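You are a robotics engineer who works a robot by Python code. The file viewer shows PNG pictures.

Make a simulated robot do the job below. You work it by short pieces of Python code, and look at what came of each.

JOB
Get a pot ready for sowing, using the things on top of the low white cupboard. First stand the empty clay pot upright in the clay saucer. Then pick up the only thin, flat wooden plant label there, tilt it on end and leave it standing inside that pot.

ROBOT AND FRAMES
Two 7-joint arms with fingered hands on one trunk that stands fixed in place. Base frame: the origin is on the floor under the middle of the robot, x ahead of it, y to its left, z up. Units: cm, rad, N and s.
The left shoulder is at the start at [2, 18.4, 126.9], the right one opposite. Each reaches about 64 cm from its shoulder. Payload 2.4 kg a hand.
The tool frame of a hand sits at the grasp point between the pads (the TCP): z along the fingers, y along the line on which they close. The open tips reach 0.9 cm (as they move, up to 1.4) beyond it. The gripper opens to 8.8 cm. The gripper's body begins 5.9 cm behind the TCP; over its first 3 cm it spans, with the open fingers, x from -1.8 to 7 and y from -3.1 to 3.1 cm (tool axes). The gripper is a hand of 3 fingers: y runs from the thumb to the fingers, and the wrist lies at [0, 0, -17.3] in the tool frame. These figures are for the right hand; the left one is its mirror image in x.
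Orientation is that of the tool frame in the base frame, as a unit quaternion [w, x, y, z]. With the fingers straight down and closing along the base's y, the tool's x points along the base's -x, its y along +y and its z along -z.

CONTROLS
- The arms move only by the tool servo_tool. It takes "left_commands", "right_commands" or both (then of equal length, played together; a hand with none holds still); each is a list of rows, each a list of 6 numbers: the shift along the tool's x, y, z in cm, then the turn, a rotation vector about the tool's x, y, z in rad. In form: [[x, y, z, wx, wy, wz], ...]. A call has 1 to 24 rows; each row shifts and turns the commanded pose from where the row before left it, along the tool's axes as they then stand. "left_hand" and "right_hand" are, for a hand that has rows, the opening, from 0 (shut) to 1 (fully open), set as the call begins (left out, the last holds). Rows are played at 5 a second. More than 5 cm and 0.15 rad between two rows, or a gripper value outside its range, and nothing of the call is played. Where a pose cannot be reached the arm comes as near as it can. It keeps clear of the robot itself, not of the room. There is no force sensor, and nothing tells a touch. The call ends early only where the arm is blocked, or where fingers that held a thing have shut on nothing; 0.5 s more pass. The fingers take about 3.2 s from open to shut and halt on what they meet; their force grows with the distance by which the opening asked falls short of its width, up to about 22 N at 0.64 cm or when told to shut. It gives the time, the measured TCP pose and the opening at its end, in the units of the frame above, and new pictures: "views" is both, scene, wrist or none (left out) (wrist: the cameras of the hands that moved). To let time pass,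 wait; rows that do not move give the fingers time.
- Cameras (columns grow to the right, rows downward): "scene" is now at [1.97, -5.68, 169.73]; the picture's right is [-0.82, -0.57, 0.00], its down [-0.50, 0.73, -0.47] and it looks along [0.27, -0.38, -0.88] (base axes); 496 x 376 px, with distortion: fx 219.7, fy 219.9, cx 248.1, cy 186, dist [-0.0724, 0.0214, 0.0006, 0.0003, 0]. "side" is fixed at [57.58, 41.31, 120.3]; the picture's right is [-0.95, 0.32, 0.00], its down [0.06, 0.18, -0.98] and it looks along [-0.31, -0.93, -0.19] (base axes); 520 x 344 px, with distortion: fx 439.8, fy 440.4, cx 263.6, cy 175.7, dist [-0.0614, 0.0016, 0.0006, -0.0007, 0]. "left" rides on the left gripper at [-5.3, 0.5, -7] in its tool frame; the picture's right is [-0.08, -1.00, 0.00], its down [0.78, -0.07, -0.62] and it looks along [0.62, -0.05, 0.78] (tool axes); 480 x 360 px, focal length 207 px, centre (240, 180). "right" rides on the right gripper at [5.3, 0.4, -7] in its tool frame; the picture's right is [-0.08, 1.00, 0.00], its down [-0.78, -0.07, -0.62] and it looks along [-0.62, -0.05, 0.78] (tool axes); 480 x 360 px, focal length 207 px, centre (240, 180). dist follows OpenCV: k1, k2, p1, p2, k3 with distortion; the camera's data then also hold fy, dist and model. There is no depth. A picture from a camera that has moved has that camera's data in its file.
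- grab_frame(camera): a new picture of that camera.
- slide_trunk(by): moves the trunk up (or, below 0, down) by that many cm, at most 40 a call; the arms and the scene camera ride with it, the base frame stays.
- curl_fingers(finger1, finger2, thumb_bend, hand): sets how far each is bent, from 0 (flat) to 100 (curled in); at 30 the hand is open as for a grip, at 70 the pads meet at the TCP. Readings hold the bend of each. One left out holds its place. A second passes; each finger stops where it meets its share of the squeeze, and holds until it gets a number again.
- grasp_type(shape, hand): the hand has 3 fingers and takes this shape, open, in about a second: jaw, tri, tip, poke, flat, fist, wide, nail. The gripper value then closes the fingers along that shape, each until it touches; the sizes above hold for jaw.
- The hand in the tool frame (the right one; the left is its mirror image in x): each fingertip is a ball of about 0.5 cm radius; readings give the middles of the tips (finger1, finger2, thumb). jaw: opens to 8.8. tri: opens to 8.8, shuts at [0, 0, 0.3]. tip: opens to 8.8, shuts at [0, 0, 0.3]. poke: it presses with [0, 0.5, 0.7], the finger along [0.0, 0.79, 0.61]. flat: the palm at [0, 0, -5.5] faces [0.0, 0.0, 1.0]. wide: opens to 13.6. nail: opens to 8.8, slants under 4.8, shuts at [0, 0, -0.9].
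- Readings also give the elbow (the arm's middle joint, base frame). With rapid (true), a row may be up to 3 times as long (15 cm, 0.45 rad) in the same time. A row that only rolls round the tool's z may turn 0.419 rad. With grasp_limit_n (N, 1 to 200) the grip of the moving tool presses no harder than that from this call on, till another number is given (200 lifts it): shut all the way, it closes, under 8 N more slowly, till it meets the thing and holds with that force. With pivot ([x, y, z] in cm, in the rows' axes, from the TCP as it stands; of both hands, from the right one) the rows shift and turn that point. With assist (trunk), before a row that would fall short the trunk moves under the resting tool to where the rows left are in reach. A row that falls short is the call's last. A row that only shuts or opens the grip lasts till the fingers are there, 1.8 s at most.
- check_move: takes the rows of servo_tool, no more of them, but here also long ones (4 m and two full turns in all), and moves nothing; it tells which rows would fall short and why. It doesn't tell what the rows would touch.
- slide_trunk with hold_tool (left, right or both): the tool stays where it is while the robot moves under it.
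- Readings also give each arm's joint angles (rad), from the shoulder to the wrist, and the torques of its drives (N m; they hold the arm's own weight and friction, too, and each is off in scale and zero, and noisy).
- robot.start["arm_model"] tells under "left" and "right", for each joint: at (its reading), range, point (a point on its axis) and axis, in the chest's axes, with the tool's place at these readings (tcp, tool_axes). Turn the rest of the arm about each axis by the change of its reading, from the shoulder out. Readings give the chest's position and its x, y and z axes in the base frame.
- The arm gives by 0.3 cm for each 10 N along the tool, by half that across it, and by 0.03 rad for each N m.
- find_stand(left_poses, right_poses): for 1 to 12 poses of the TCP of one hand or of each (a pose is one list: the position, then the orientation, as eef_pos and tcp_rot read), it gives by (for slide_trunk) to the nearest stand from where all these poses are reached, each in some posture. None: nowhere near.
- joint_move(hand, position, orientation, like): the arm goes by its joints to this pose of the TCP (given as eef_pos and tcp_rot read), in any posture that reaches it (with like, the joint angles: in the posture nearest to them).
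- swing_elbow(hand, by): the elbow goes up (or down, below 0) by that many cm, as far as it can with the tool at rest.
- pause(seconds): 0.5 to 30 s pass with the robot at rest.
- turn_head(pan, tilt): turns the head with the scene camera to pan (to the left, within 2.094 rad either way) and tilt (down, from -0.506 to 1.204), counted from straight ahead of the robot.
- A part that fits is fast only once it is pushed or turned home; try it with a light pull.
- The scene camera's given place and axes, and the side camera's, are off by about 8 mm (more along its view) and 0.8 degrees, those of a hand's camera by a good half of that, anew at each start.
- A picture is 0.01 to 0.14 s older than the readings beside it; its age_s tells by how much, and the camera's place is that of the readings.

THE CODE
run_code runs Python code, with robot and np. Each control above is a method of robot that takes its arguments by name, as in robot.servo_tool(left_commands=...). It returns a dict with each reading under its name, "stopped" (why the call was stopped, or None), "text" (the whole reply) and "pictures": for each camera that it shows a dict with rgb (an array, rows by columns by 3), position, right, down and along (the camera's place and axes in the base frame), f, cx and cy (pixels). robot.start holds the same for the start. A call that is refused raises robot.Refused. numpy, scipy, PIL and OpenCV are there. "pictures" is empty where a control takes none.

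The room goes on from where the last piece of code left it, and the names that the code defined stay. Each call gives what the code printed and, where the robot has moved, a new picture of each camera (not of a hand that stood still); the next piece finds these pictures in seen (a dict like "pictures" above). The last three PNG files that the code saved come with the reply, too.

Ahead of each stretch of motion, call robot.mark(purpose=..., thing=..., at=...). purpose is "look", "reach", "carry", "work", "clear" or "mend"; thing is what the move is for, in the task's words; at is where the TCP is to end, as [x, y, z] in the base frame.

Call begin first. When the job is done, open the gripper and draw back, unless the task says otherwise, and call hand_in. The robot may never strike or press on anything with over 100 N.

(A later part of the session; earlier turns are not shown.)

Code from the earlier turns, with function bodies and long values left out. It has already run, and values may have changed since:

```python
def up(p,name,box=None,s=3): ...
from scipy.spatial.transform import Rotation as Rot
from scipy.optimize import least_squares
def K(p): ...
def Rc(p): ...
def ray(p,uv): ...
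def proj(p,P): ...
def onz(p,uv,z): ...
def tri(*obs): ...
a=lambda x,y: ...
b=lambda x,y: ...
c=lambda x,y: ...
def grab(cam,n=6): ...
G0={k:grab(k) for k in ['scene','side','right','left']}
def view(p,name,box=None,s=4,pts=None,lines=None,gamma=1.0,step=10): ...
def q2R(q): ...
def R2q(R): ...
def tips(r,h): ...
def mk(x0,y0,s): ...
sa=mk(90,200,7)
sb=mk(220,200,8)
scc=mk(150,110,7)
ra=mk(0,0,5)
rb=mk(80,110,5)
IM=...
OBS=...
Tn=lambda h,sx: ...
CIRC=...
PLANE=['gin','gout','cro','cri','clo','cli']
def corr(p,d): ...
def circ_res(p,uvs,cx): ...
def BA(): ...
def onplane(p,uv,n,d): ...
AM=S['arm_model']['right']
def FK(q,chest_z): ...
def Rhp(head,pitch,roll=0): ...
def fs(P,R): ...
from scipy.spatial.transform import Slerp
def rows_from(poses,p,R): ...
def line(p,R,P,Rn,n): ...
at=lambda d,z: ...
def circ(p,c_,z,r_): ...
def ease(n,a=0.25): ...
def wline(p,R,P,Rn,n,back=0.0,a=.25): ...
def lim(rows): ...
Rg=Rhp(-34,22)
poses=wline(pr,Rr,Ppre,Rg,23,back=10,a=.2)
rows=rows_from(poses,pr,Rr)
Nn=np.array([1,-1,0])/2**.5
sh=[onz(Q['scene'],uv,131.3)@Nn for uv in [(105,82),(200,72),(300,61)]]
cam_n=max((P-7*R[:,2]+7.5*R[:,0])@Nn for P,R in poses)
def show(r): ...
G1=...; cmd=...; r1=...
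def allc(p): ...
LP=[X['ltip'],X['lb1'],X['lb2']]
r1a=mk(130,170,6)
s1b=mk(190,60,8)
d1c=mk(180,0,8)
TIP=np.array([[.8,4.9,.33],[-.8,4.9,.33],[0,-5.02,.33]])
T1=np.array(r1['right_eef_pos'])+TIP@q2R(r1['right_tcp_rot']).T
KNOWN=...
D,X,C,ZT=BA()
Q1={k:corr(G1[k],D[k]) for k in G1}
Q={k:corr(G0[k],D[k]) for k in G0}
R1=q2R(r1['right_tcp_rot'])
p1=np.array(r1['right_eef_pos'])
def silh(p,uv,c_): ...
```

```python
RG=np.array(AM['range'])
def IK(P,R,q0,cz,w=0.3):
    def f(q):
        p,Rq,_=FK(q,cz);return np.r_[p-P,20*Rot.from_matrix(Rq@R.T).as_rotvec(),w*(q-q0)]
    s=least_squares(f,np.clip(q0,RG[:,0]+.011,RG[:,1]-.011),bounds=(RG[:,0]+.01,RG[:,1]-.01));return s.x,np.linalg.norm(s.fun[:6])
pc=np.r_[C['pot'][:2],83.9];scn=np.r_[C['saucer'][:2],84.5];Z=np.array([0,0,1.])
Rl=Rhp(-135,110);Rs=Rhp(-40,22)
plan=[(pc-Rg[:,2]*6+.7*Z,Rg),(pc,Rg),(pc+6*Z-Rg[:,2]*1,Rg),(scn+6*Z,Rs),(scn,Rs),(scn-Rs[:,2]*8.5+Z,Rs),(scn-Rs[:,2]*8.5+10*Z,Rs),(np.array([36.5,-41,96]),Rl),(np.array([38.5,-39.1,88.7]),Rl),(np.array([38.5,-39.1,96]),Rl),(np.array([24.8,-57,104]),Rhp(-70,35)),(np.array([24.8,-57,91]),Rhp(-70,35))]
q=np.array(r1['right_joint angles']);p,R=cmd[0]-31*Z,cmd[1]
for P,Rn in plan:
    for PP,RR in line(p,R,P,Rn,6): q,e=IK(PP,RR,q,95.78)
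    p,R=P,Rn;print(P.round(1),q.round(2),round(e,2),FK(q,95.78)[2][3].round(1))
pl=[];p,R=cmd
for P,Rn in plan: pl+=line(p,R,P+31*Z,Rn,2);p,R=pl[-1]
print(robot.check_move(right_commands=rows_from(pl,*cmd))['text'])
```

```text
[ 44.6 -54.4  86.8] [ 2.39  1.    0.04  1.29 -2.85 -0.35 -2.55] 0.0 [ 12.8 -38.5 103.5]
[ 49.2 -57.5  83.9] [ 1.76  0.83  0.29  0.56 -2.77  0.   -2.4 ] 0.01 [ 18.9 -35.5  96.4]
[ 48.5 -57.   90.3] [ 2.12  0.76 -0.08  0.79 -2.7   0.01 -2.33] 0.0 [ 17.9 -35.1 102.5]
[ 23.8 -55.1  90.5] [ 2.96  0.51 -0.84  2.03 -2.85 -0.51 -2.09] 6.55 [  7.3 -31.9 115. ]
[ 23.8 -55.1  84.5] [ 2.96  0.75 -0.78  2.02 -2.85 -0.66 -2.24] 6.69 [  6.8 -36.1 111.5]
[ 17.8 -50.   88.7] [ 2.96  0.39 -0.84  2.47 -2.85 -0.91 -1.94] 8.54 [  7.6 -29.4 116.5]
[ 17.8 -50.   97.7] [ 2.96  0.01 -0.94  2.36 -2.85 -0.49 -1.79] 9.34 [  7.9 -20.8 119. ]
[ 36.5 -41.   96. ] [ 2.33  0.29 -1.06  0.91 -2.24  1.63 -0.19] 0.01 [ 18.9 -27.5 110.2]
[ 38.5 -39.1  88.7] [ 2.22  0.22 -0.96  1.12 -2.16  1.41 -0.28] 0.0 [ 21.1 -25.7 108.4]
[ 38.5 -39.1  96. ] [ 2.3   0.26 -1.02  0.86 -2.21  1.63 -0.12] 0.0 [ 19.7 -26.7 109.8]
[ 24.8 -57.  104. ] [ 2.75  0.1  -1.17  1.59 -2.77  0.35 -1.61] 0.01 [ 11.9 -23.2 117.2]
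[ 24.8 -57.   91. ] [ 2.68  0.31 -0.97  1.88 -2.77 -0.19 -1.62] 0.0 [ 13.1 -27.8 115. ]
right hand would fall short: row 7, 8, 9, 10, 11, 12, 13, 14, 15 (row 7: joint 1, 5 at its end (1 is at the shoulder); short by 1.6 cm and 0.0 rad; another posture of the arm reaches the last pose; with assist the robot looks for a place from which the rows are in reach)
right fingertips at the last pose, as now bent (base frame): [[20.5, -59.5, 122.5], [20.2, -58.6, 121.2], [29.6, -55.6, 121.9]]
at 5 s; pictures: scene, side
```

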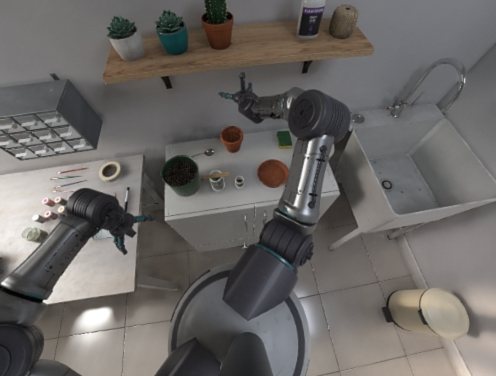

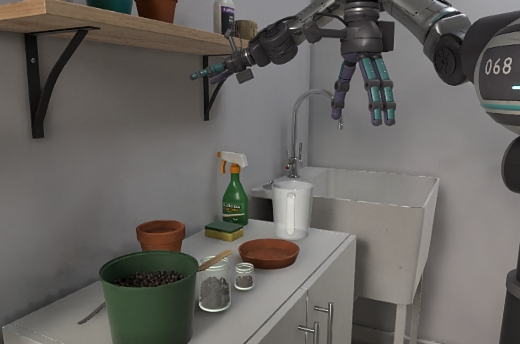

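```python
def chk(plan,cmd,n=2):
    pl=[];p,R=cmd
    for P,Rn in plan: pl+=line(p,R,P,Rn,n);p,R=pl[-1]
    return robot.check_move(right_commands=rows_from(pl,*cmd))['text'].split('\n')[0]
for up_ in [0,6]:
  for hd in [-55,-62,-70,-78]:
    Rs=Rhp(hd,22)
    plan=[(pc-Rg[:,2]*6+.7*Z+31*Z,Rg),(pc+31*Z,Rg),(pc+(37-up_)*Z-Rg[:,2]*1,Rg)]+[(P+(31-up_)*Z,R) for P,R in [(scn+5*Z,Rs),(scn,Rs),(scn-Rs[:,2]*6+Z,Rs),(scn-Rs[:,2]*6+np.array([3,3,7]),Rs),(np.array([36.5,-41,96]),Rl),(np.array([38.5,-39.1,88.7]),Rl),(np.array([38.5,-39.1,96]),Rl),(np.array([24.8,-57,104]),Rhp(-70,35)),(np.array([24.8,-57,91]),Rhp(-70,35))]]
    print(up_,hd,chk(plan,cmd))
```

```text
0 -55 right hand would fall short: row 8, 9, 10, 11, 12, 13, 14, 15 (row 8: joint 1, 5 at its end (1 is at the shoulder); short by 10.4 cm and 0.157 rad; another posture of the arm reaches the last pose; with assist the robot looks for a place from which the rows are in reach)
0 -62 right hand would fall short: row 8, 9, 10, 11, 12 (row 8: joint 1, 5 at its end (1 is at the shoulder); short by 3.3 cm and 0.052 rad; another posture of the arm reaches the last pose; with assist the robot looks for a place from which the rows are in reach)
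0 -70 every row is in reach
0 -78 right hand would fall short: row 21, 22, 23, 24 (row 21: joint 7 at its end (1 is at the shoulder); short by 1.6 cm and 0.105 rad; another posture of the arm reaches the last pose; with assist the robot looks for a place from which the rows are in reach)
6 -55 right hand would fall short: row 7, 8, 9, 10, 11, 12, 13, 14 (row 7: joint 1, 5 at its end (1 is at the shoulder); short by 0.8 cm and 0.017 rad; another posture of the arm reaches the last pose; with assist the robot looks for a place from which the rows are in reach)
6 -62 right hand would fall short: row 8, 9, 10, 11, 12, 13, 22, 23, 24 (row 8: joint 1, 5 at its end (1 is at the shoulder); short by 10.4 cm and 0.192 rad; another posture of the arm reaches the last pose; with assist the robot looks for a place from which the rows are in reach)
6 -70 right hand would fall short: row 22, 23, 24 (row 22: joint 1, 7 at its end (1 is at the shoulder); short by 9.9 cm and 0.698 rad; another posture of the arm reaches the last pose; with assist the robot looks for a place from which the rows are in reach)
6 -78 right hand would fall short: row 22, 23, 24 (row 22: joint 7 at its end (1 is at the shoulder); short by 10.3 cm and 0.733 rad; another posture of the arm reaches the last pose; with assist the robot looks for a place from which the rows are in reach)
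at 5 s; pictures: scene, side
```

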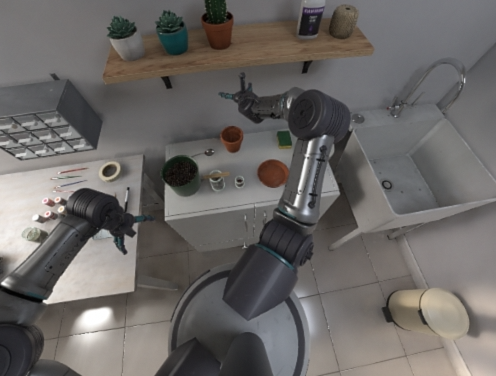

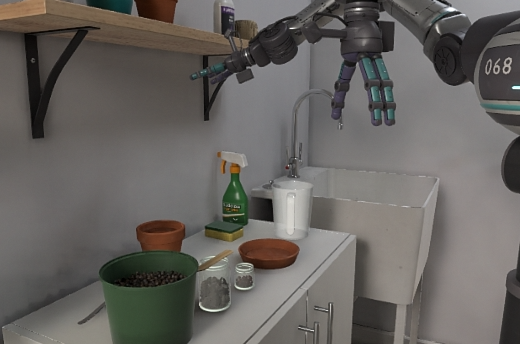

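```python
robot.mark(purpose='reach',thing='empty clay pot',at=[49.2,-57.5,83.9])
r=robot.slide_trunk(by=-31);show(r);print(r['left_eef_pos'])
if r['stopped'] is None:
    r=robot.grasp_type(shape='wide',hand='right');show(r)
r2=r;G2={k:grab(k) for k in ['scene','side','right']}
Q2={k:corr(G2[k],D[k]) for k in G2}
LP=[X['ltip'],X['lb1'],X['lb2']]
view(G2['right'],'a.png',None,3,proj(Q2['right'],tips(r2,'right')),[circ(Q2['right'],C['pot'][:2],C['pot'][2],C['pot'][3]),circ(Q2['right'],C['pot'][:2],ZT,3.4)],gamma=.6,step=20)
view(G2['side'],'b.png',(110,150,350,320),6,proj(Q2['side'],tips(r2,'right')),gamma=.6)
```

```text
stopped None
time_s 9.1
right_eef_pos [39.92, -51.31, 92.23]
right_tcp_rot [0.162, 0.793, -0.242, 0.535]
right_width 8.78
right_bend [30.0, 30.0, 30.0]
right_fingertips [[0.75, 4.93, 0.29], [-0.82, 4.89, 0.42], [0.01, -5.09, 0.38]]
right_joint angles [2.878, 0.815, -0.394, 1.696, -2.861, -0.41, -2.41]
right_joint torques [3.36, -4.86, 1.92, -1.78, -0.12, -0.24, -0.03]
right_elbow [8.56, -36.43, 110.58]
chest position [0.03, -0.01, 95.77]
[32.69, -1.25, 87.09]
stopped None
time_s 10.0
right_eef_pos [39.92, -51.3, 92.19]
right_tcp_rot [0.162, 0.793, -0.242, 0.535]
right_width 13.59
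right_bend [0.0, 0.0, 0.0]
right_fingertips [[0.79, 7.19, -1.3], [-0.87, 7.2, -1.34], [-0.04, -7.23, -1.34]]
right_joint angles [2.876, 0.817, -0.394, 1.696, -2.862, -0.412, -2.41]
right_joint torques [3.75, -5.15, 1.68, -1.82, -0.04, -0.16, -0.01]
right_elbow [8.68, -36.8, 110.03]
chest position [0.03, 0.0, 95.77]
at 10 s; pictures: scene, right, left, side, a.png, b.png
```

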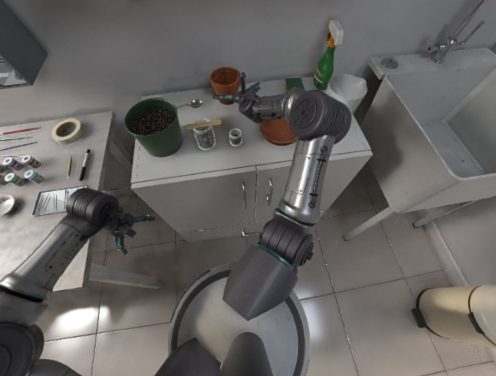

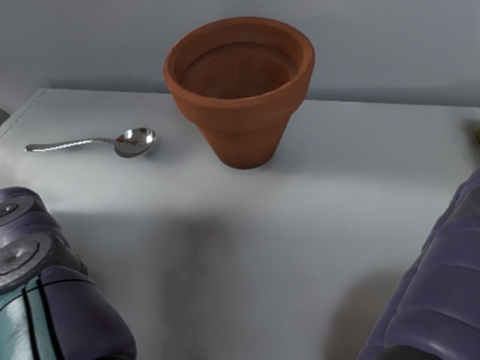

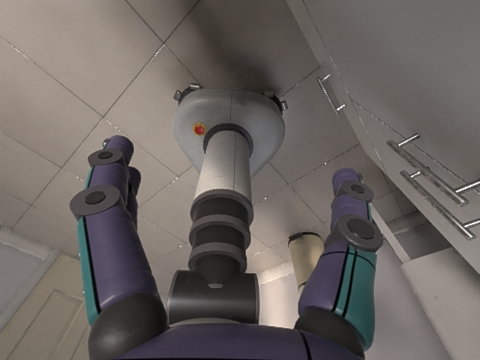

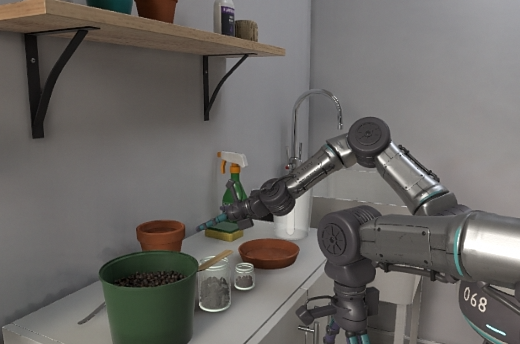

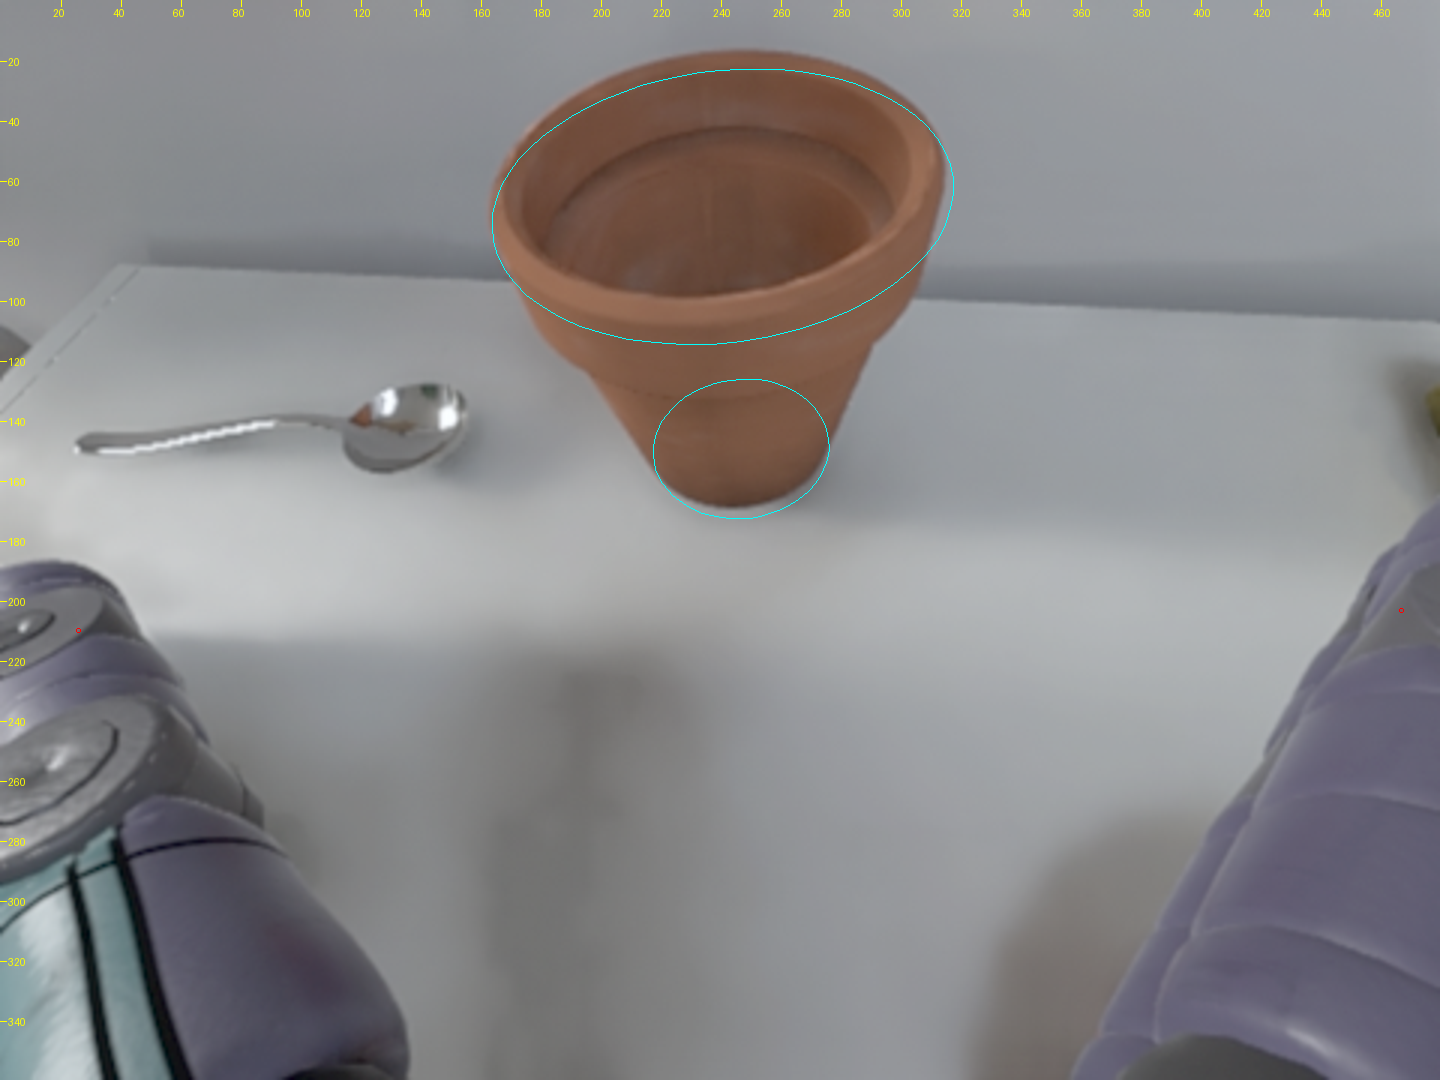

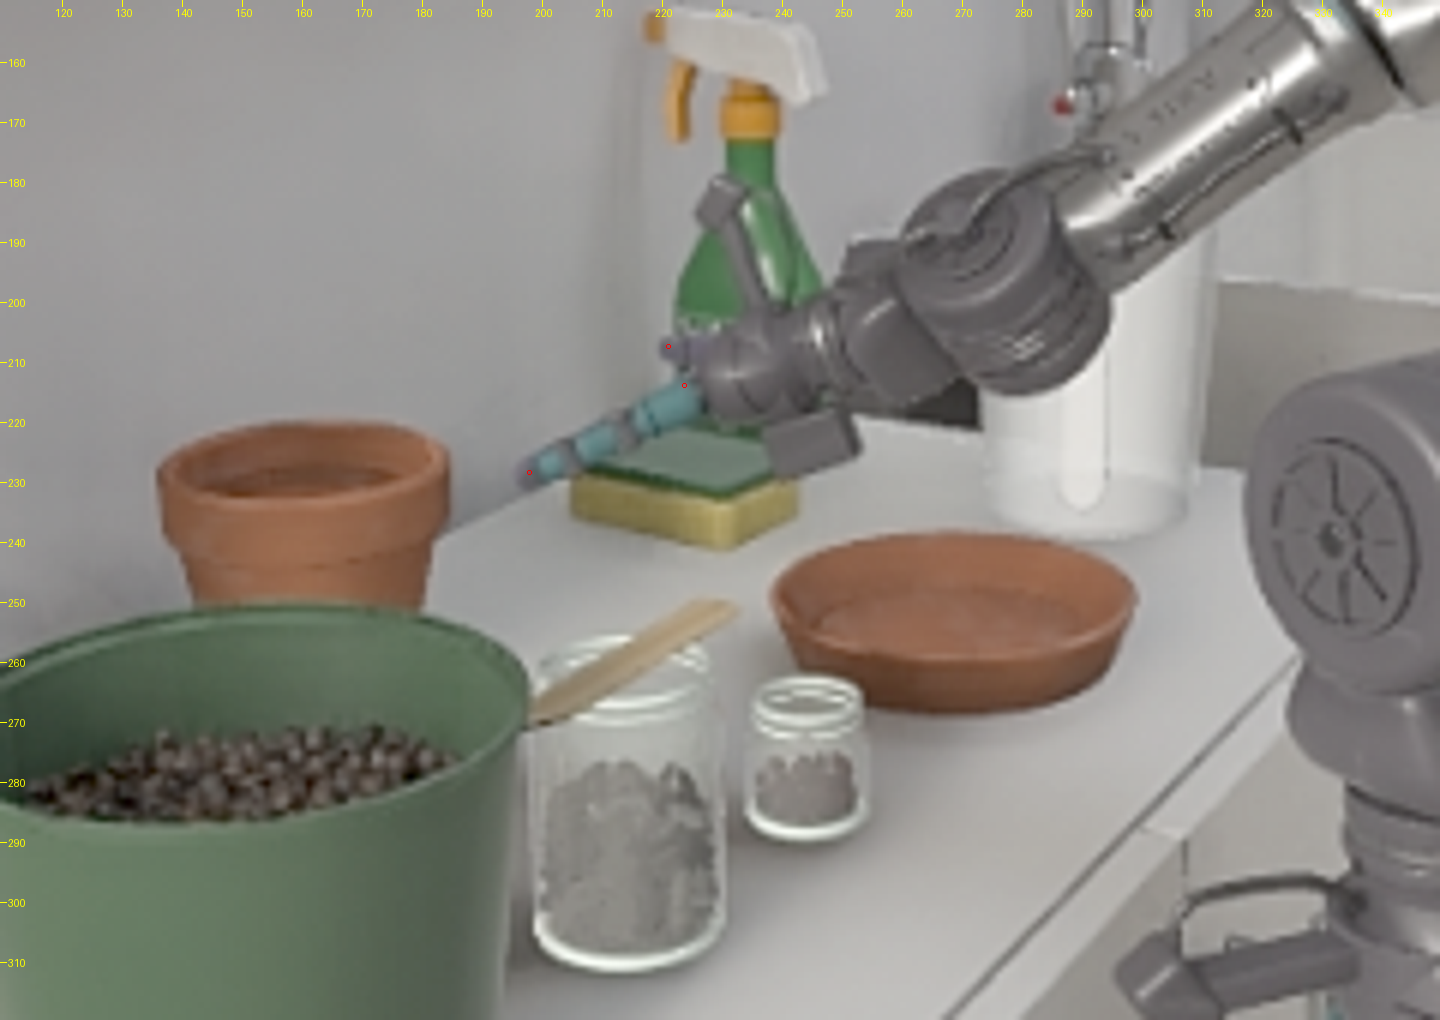

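```python
r2a=mk(0,0,3)
IM['right2']=('right',G2['right']);IM['scene2']=('scene',G2['scene']);IM['side2']=('side',G2['side'])
OBS['bl'].append(('right2',r2a(120,265)))
KNOWN+=[('side2',tips(r2,'right')[2],mk(110,150,6)(532,474),1)]
CIRC['pot'][1].extend([('right2',r2a(*q)) for q in [(490,205),(520,135),(600,78),(680,55),(750,49),(830,60),(905,98),(943,155)]])
CIRC['potbase']=([49.2,-57.5,79.7,3.3],[('right2',r2a(*q)) for q in [(660,477),(690,499),(735,508),(785,494),(820,460)]]+[('scene1',s1b(*q)) for q in [(300,722),(345,743),(390,725)]]+[('right0',rb(*q)) for q in [(230,392),(270,410),(292,455)]])
D,X,C,ZT=BA()
Q2={k:corr(G2[k],D[k]) for k in G2}
print([silh(Q2['right'],r2a(*q),C['pot']) for q in [(522,300),(588,372),(620,420),(650,465),(918,285),(873,345),(850,395),(828,445)]])
view(G2['scene'],'a.png',(110,10,390,230),5,proj(Q2['scene'],list(X.values())),allc(Q2['scene']),gamma=.7)
```

```text
rms 0.7304326684482858 max 4.238564995502638 z 79.78611539511432 0.14675551079736446
side [-0.146 -0.07  -0.183 -0.001  0.002 -0.005]
scene [ 0.166 -0.059 -0.507 -0.001 -0.014 -0.014]
right [ 0.103  0.275  1.426  0.005 -0.008 -0.005]
left [ 0.175  0.039 -0.304  0.003  0.007 -0.003]
gin [ 22.79 -38.35  79.79] [0.08 0.13 0.15]
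gout [ 21.48 -37.14  79.76] [0.08 0.13 0.16]
cro [ -6.62 -65.29  79.78] [0.22 0.32 0.17]
cri [ -5.39 -66.63  79.8 ] [0.21 0.33 0.17]
clo [49.72 -8.89 79.79] [0.23 0.16 0.18]
cli [ 51.13 -10.08  79.8 ] [0.25 0.17 0.18]
hRb [ 18.13 -40.32  73.51] [0.1  0.17 0.23]
hRt [ 15.37 -37.72  75.3 ] [0.1  0.17 0.29]
hLb [ 24.8  -33.72  73.49] [0.09 0.15 0.2 ]
hLt [ 22.13 -31.04  75.42] [0.1  0.14 0.2 ]
spoon [ 56.31 -47.26  81.73] [0.23 0.13 0.34]
pen [ 79.42 -10.18  75.67] [0.83 0.23 0.69]
ltip [ 45.66 -31.74  89.22] [0.12 0.09 0.15]
lb1 [ 36.76 -39.6   89.21] [0.09 0.09 0.12]
lb2 [ 37.94 -40.79  89.17] [0.08 0.08 0.12]
bl [ 79.83 -38.57  79.8 ] [0.35 0.15 0.16]
saucer [ 23.87 -55.03  82.68   7.49] [0.06 0.12 0.14 0.04]
pot [ 49.28 -57.39  90.21   5.39] [0.1  0.09 0.09 0.05]
green [ 53.85 -27.8   92.52   7.84] [0.12 0.09 0.12 0.07]
sjar [ 33.73 -42.24  84.39   1.96] [0.06 0.09 0.13 0.04]
jar [ 41.51 -35.91  88.96   2.84] [0.08 0.06 0.12 0.04]
potbase [ 49.32 -57.38  80.2    3.38] [0.26 0.2  0.38 0.12]
[(np.float64(5.37), np.float64(88.46)), (np.float64(4.44), np.float64(85.27)), (np.float64(4.0), np.float64(82.76)), (np.float64(3.48), np.float64(79.82)), (np.float64(5.35), np.float64(87.52)), (np.float64(4.46), np.float64(85.1)), (np.float64(3.99), np.float64(82.77)), (np.float64(3.44), np.float64(79.88))]
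at 10 s; pictures: a.png
```

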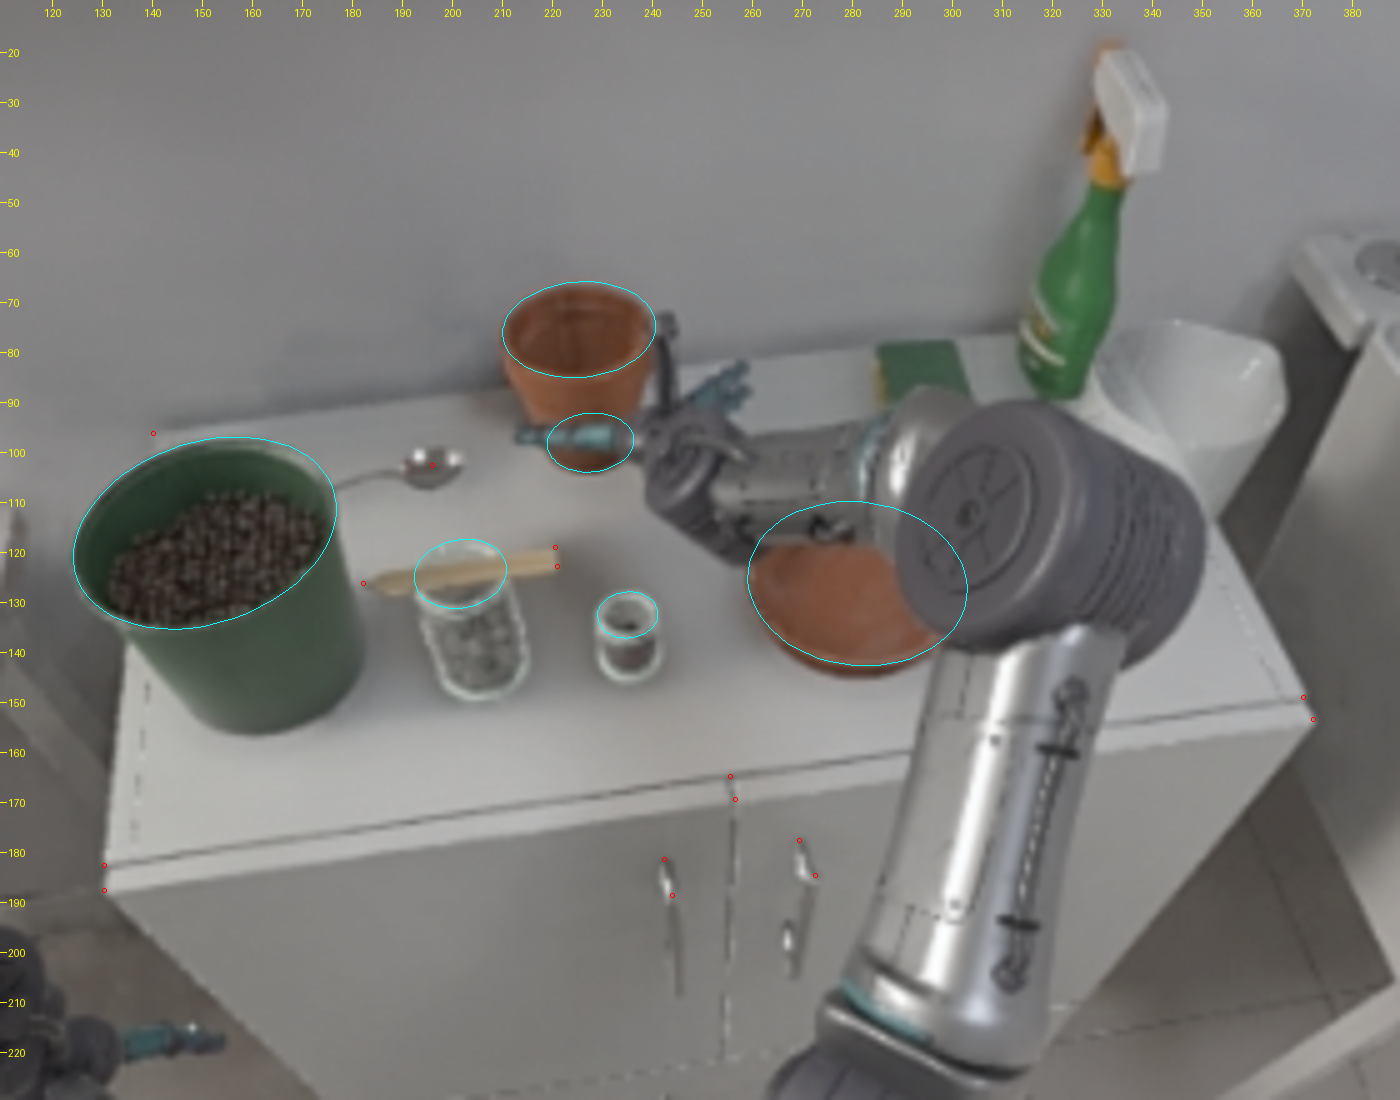

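```python
from math import comb
def bez(ctrl,R0,R1,n,a=.3,rt=(0,1)):
    ctrl=np.array(ctrl,float);m=len(ctrl)-1;ts=np.linspace(0,1,400)
    B=sum(comb(m,i)*(ts**i*(1-ts)**(m-i))[:,None]*ctrl[i] for i in range(m+1))
    s=np.r_[0,np.cumsum(np.linalg.norm(np.diff(B,axis=0),axis=1))];s/=s[-1]
    sl=Slerp([0,1],Rot.from_matrix([R0,R1]))
    return [(np.array([np.interp(t,s,B[:,k]) for k in range(3)]),sl(np.clip((t-rt[0])/(rt[1]-rt[0]),0,1)).as_matrix()) for t in ease(n,a)]
hv=lambda h:np.array([np.cos(np.radians(h)),np.sin(np.radians(h)),0])
cmd=((cmd[0]-31*Z+np.array(r2['right_eef_pos']))/2,cmd[1])
Rg=Rhp(-35,18);Pg=np.r_[C['pot'][:2],83.9]-0.55*hv(-35)
poses=bez([cmd[0],Pg-Rg[:,2]*6,Pg],cmd[1],Rg,14,rt=(0,.7))
rows=rows_from(poses,*cmd);print(lim(rows),Pg)
t=robot.check_move(right_commands=rows)['text'];print(t)
if t.startswith('every'):
    robot.mark(purpose='reach',thing='empty clay pot',at=Pg.round(1).tolist())
    r=robot.servo_tool(right_commands=rows,right_hand=0.82);show(r);cmd=poses[-1]
    r3=r;G3={k:grab(k) for k in ['scene','side','right']};Q3={k:corr(G3[k],D[k]) for k in G3}
    view(G3['side'],'a.png',(120,180,300,300),7,proj(Q3['side'],tips(r,'right')),gamma=.6)
    view(G3['scene'],'b.png',(170,50,300,160),9,proj(Q3['scene'],tips(r,'right')),[circ(Q3['scene'],C['pot'][:2],C['pot'][2],C['pot'][3])],gamma=.6)
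```

```text
(np.float64(1.25), np.float64(0.009), 14) [ 48.82631541 -57.07596187  83.9       ]
every row is in reach
right fingertips at the last pose, as now bent (base frame): [[43.9, -62.3, 85.2], [43.5, -62.0, 83.7], [51.9, -50.3, 84.4]]
stopped None
time_s 13.4
right_eef_pos [49.0, -57.02, 84.02]
right_tcp_rot [0.176, 0.773, -0.243, 0.559]
right_width 11.18
right_bend [14.0, 14.0, 4.0]
right_fingertips [[0.82, 6.13, -0.44], [-0.81, 6.06, -0.43], [-0.01, -6.16, -0.45]]
right_joint angles [1.696, 0.99, 0.803, 0.731, -2.786, -0.209, -2.857]
right_joint torques [6.33, -1.35, 1.33, -1.76, 0.04, -0.02, -0.06]
right_elbow [17.01, -37.58, 96.03]
chest position [0.04, -0.01, 95.82]
at 13 s; pictures: scene, right, side, a.png, b.png
```

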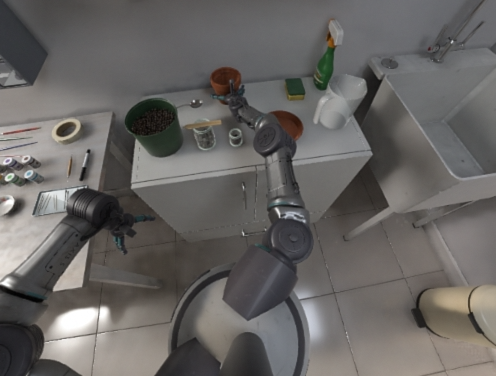

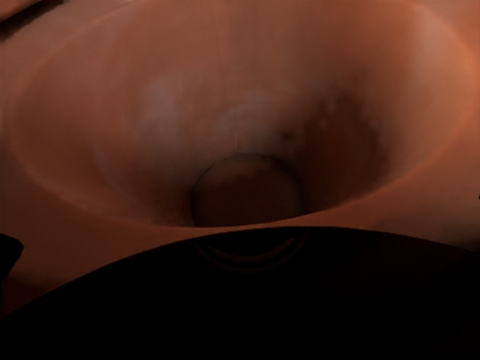

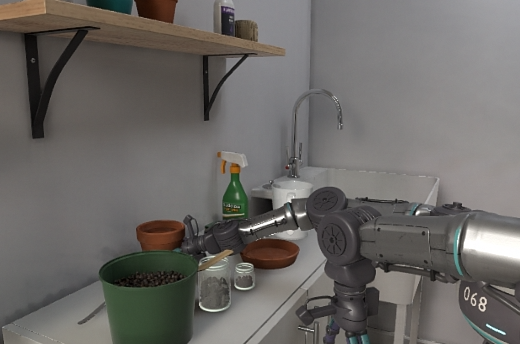

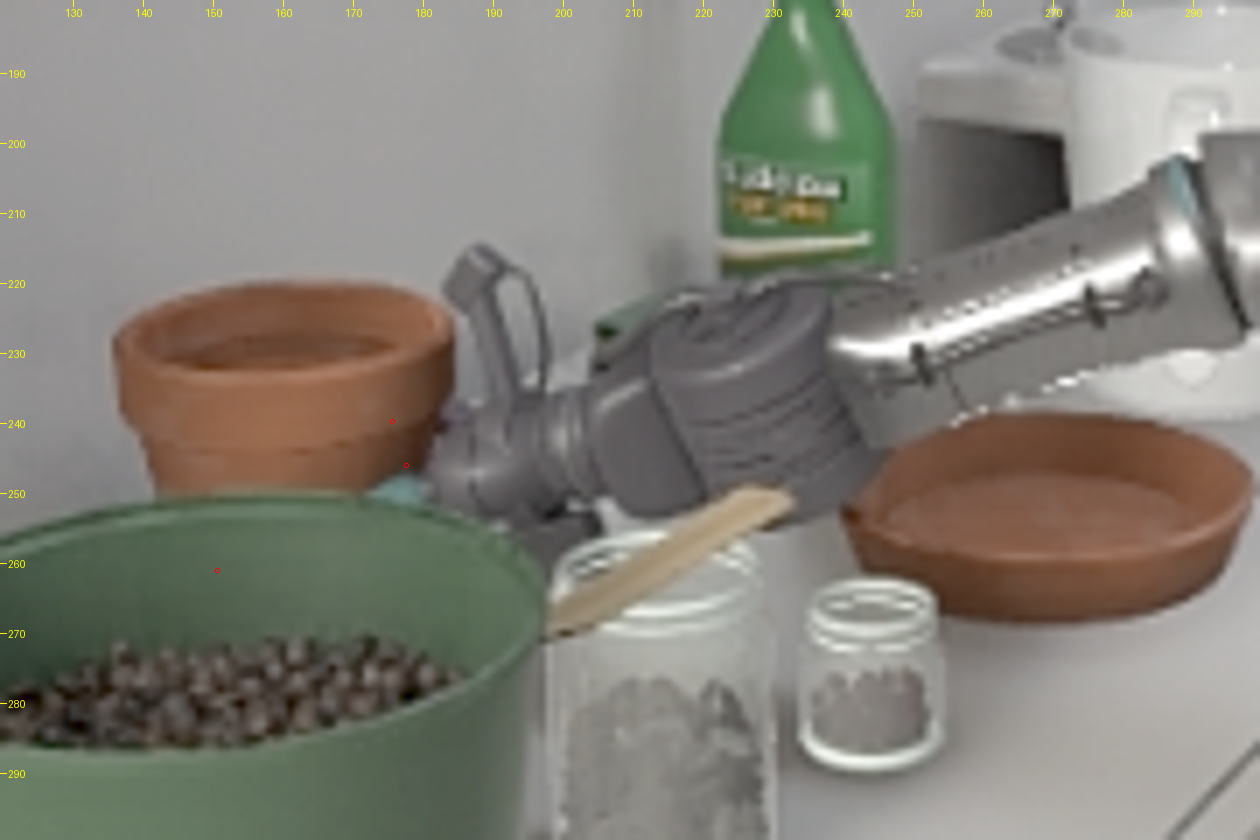

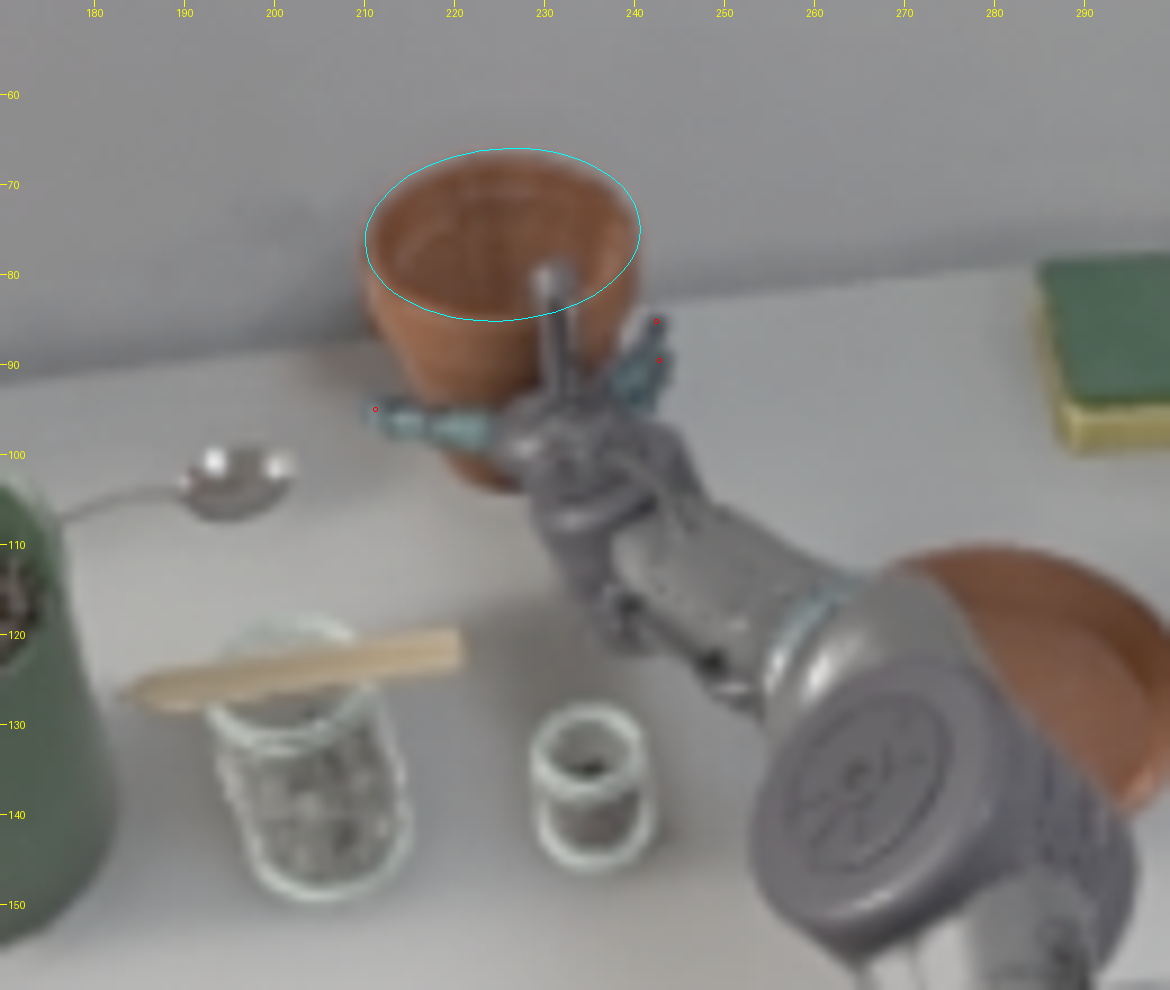

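```python
r=robot.servo_tool(right_commands=[[0]*6],right_hand=0.0,grasp_limit_n=16);show(r)
r4=r;G4={k:grab(k,4) for k in ['scene','side','right']};Q4={k:corr(G4[k],D[k]) for k in G4}
view(G4['side'],'a.png',(120,180,300,300),7,proj(Q4['side'],tips(r,'right')),gamma=.6)
view(G4['scene'],'b.png',(170,50,300,160),9,proj(Q4['scene'],tips(r,'right')),[circ(Q4['scene'],C['pot'][:2],C['pot'][2],C['pot'][3])],gamma=.6)
```

```text
stopped None
time_s 16.0
right_eef_pos [48.98, -57.04, 84.0]
right_tcp_rot [0.176, 0.772, -0.243, 0.56]
right_width 8.01
right_bend [33.0, 36.0, 34.0]
right_fingertips [[0.78, 4.66, 0.42], [-0.85, 4.21, 0.38], [-0.04, -4.57, 0.34]]
right_joint angles [1.696, 0.991, 0.806, 0.733, -2.791, -0.211, -2.855]
right_joint torques [6.98, -1.69, 2.07, -1.64, -0.12, 0.0, -0.02]
right_elbow [17.01, -37.58, 96.03]
chest position [0.04, -0.02, 95.82]
at 16 s; pictures: scene, right, side, a.png, b.png
```

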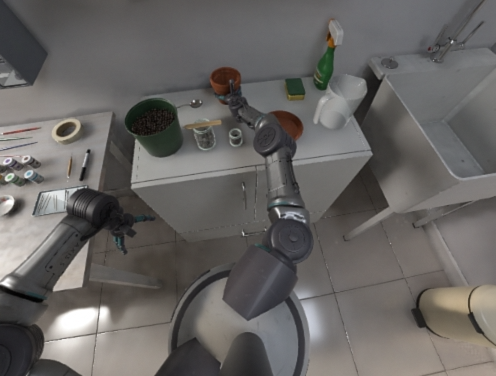

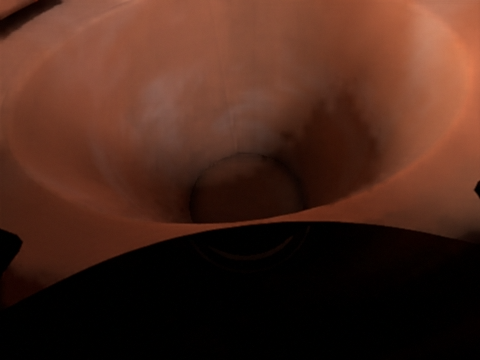

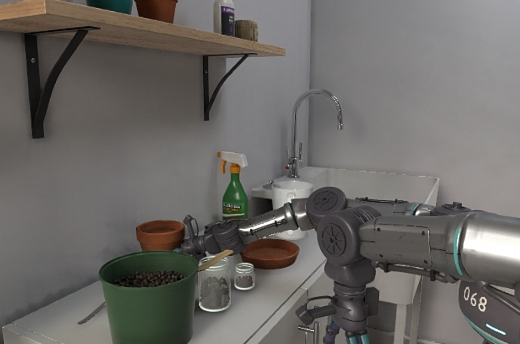

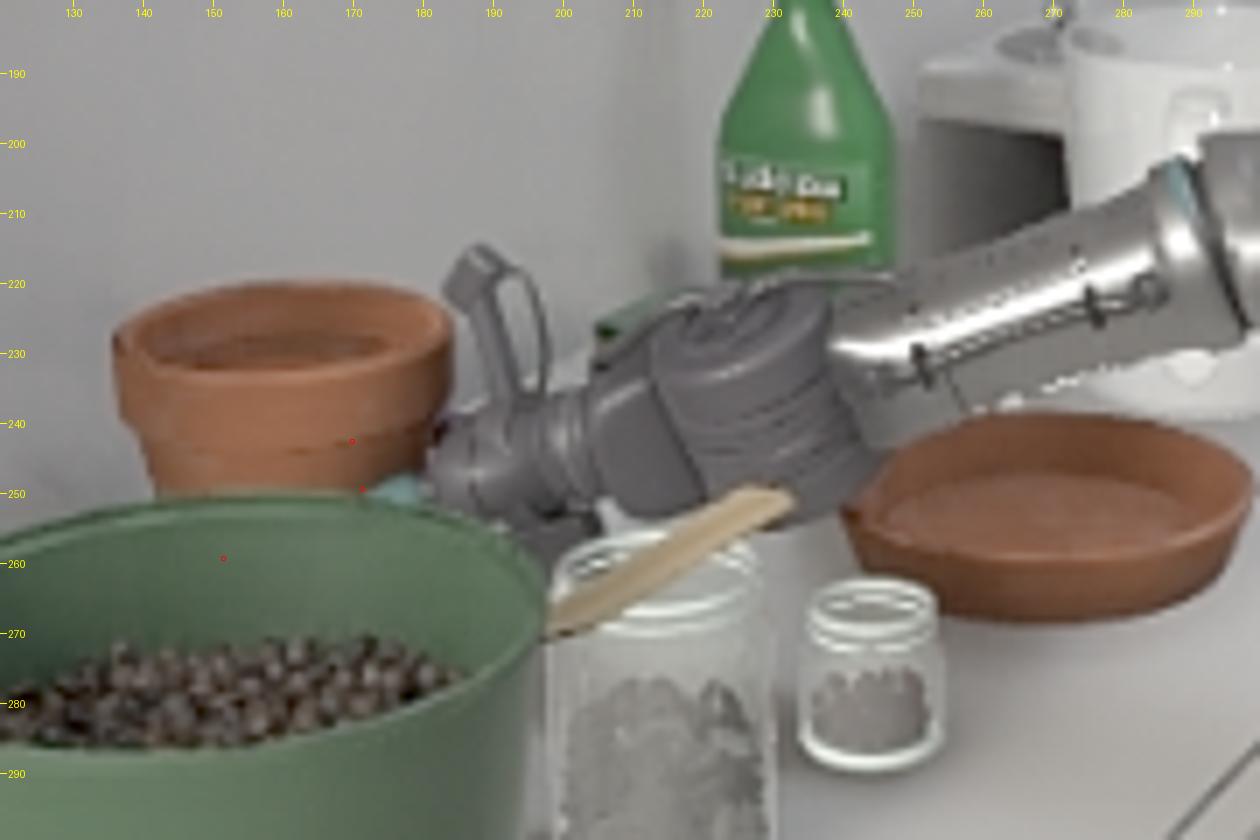

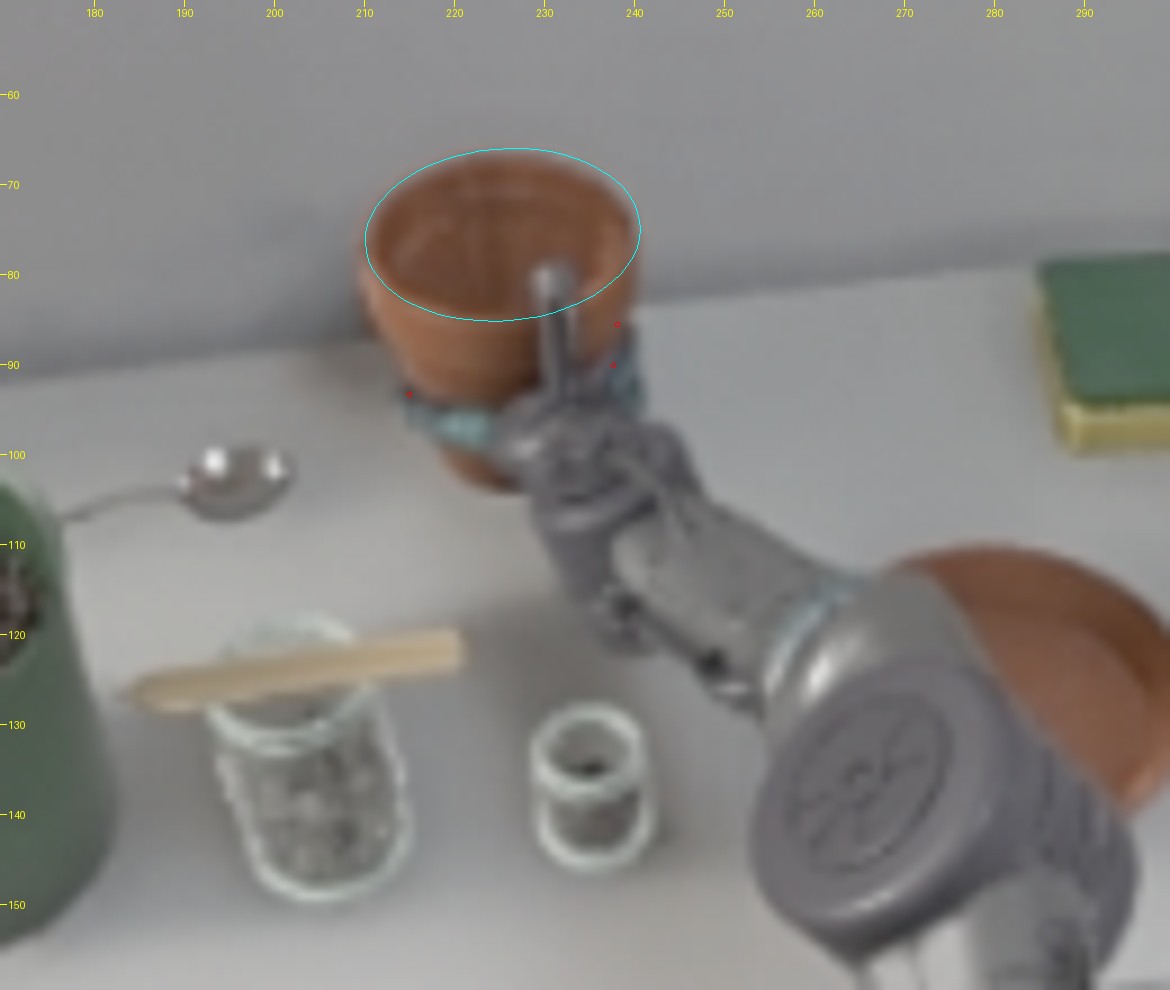

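```python
Q={k:corr(G0[k],D[k]) for k in G0};Q1={k:corr(G1[k],D[k]) for k in G1}
ob=[(Q['right'],[ra(*q) for q in [(160,370),(180,295),(260,254),(200,490),(300,590),(420,622)]]),(Q['side'],[sb(*q) for q in [(210,425),(280,393),(400,383),(500,392),(570,418)]]),(Q1['right'],[r1a(*q) for q in [(1050,840),(1150,803),(1260,830),(1330,885)]])]
s=least_squares(lambda x:np.concatenate([circ_res(p,uv,x) for p,uv in ob]),[23.9,-55,80.5,5.8]);print('floor',s.x.round(2),np.abs(s.fun).max())
def carry(hd,n=20,start=None):
    Rs=Rhp(hd,18);Ps=np.r_[C['saucer'][:2],84.5]-0.6*hv(hd)
    l=[(Pg+np.array([-.1,.05,1])*h,Rg) for h in [2.0]]
    mid=bez([l[-1][0],l[-1][0]+np.array([-1,0.3,5]),Ps+np.array([1,0,6]),Ps+np.array([0,0,7]),Ps+3.2*Z],Rg,Rs,n,rt=(0,.92))
    return l,mid,Ps,Rs
for hd in [-62,-68,-74,-80,-86]:
    l,mid,Ps,Rs=carry(hd,18)
    pl=l+mid+[(Ps,Rs),(Ps-3*Rs[:,2],Rs),(Ps-6*Rs[:,2]+Z,Rs),(Ps-7*Rs[:,2]+np.array([2,1,6]),Rs)]
    print(hd,robot.check_move(right_commands=rows_from(pl,*cmd))['text'].split('\n')[0])
    q=np.array(r4['right_joint angles'])
    for i,(P,R) in enumerate(pl):
        q,e=IK(P,R,q,95.8)
        if i in(19,21): print('   ',q.round(2),round(e,2))
for P,R in mid: print(P.round(1))
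```

```text
floor [ 23.92 -55.27  80.95   5.95] 2.101604722562224
-62 right hand would fall short: row 15, 16, 17, 18, 19, 20, 21, 22, 23 (row 15: joint 1, 5 at its end (1 is at the shoulder); short by 2.1 cm and 0.035 rad; another posture of the arm reaches the last pose; with assist the robot looks for a place from which the rows are in reach)
    [ 2.96  0.83 -0.77  2.15 -2.85 -1.09 -2.08] 1.65
    [ 2.96  0.59 -0.81  2.46 -2.85 -1.19 -1.88] 1.26
-68 every row is in reach
    [ 2.85  0.8  -0.75  2.15 -2.85 -1.14 -1.95] 0.0
    [ 2.96  0.63 -0.75  2.45 -2.77 -1.25 -1.91] 0.0
-74 every row is in reach
    [ 2.83  0.84 -0.65  2.12 -2.69 -1.21 -2.04] 0.0
    [ 2.94  0.7  -0.62  2.4  -2.58 -1.34 -2.01] 0.0
-80 every row is in reach
    [ 2.82  0.89 -0.55  2.07 -2.56 -1.3  -2.13] 0.0
    [ 2.91  0.77 -0.48  2.33 -2.42 -1.46 -2.09] 0.0
-86 every row is in reach
    [ 2.8   0.97 -0.43  2.01 -2.47 -1.42 -2.22] 0.0
    [ 2.87  0.88 -0.33  2.24 -2.32 -1.6  -2.18] 0.0
[ 48.5 -56.9  86.3]
[ 47.9 -56.9  87. ]
[ 47.  -56.7  87.7]
[ 45.5 -56.6  88.3]
[ 43.7 -56.4  88.8]
[ 41.8 -56.2  89.3]
[ 39.9 -56.   89.6]
[ 37.9 -55.8  89.9]
[ 36.  -55.6  90.1]
[ 34.  -55.4  90.3]
[ 32.1 -55.2  90.4]
[ 30.1 -55.   90.4]
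[ 28.2 -54.8  90.4]
[ 26.3 -54.6  90.3]
[ 24.8 -54.5  89.9]
[ 24.  -54.4  89. ]
[ 23.8 -54.4  88.2]
[ 23.8 -54.4  87.7]
at 16 s; pictures: scene, side
```

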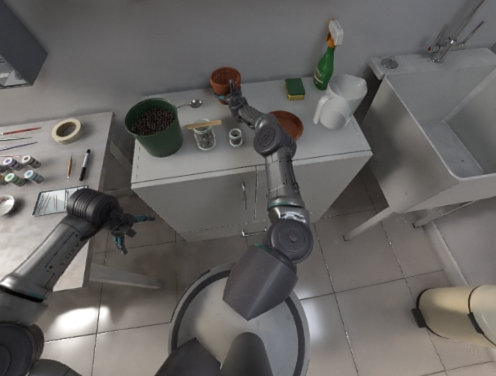

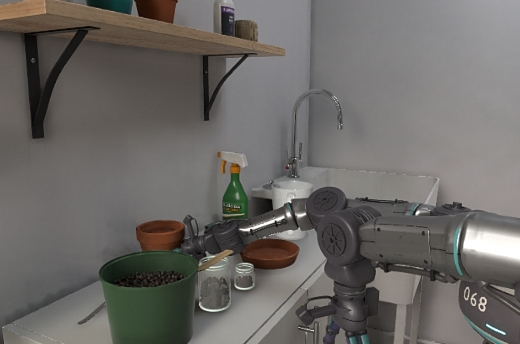

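```python
l,mid,Ps,Rs=carry(-74,20)
robot.mark(purpose='carry',thing='empty clay pot',at=[round(Ps[0],1),round(Ps[1],1),84.7])
poses=wline(*cmd,*l[0],4)
r=robot.servo_tool(right_commands=rows_from(poses,*cmd));show(r);cmd=poses[-1]
r5=r;G5={k:grab(k,3) for k in ['side','right']}
view(G5['side'],'a.png',(120,180,300,300),7,gamma=.6)
```

```text
stopped None
time_s 17.3
right_eef_pos [48.63, -56.97, 86.12]
right_tcp_rot [0.177, 0.772, -0.242, 0.56]
right_width 7.94
right_bend [37.0, 36.0, 34.0]
right_fingertips [[0.85, 4.13, 0.59], [-0.85, 4.21, 0.38], [0.05, -4.47, 0.35]]
right_joint angles [1.885, 0.988, 0.571, 0.826, -2.731, -0.222, -2.81]
right_joint torques [8.05, -2.23, 2.62, -2.62, -0.23, -0.37, -0.02]
right_elbow [16.37, -37.81, 98.25]
chest position [0.04, -0.02, 95.8]
at 17 s; pictures: scene, right, side, a.png
```

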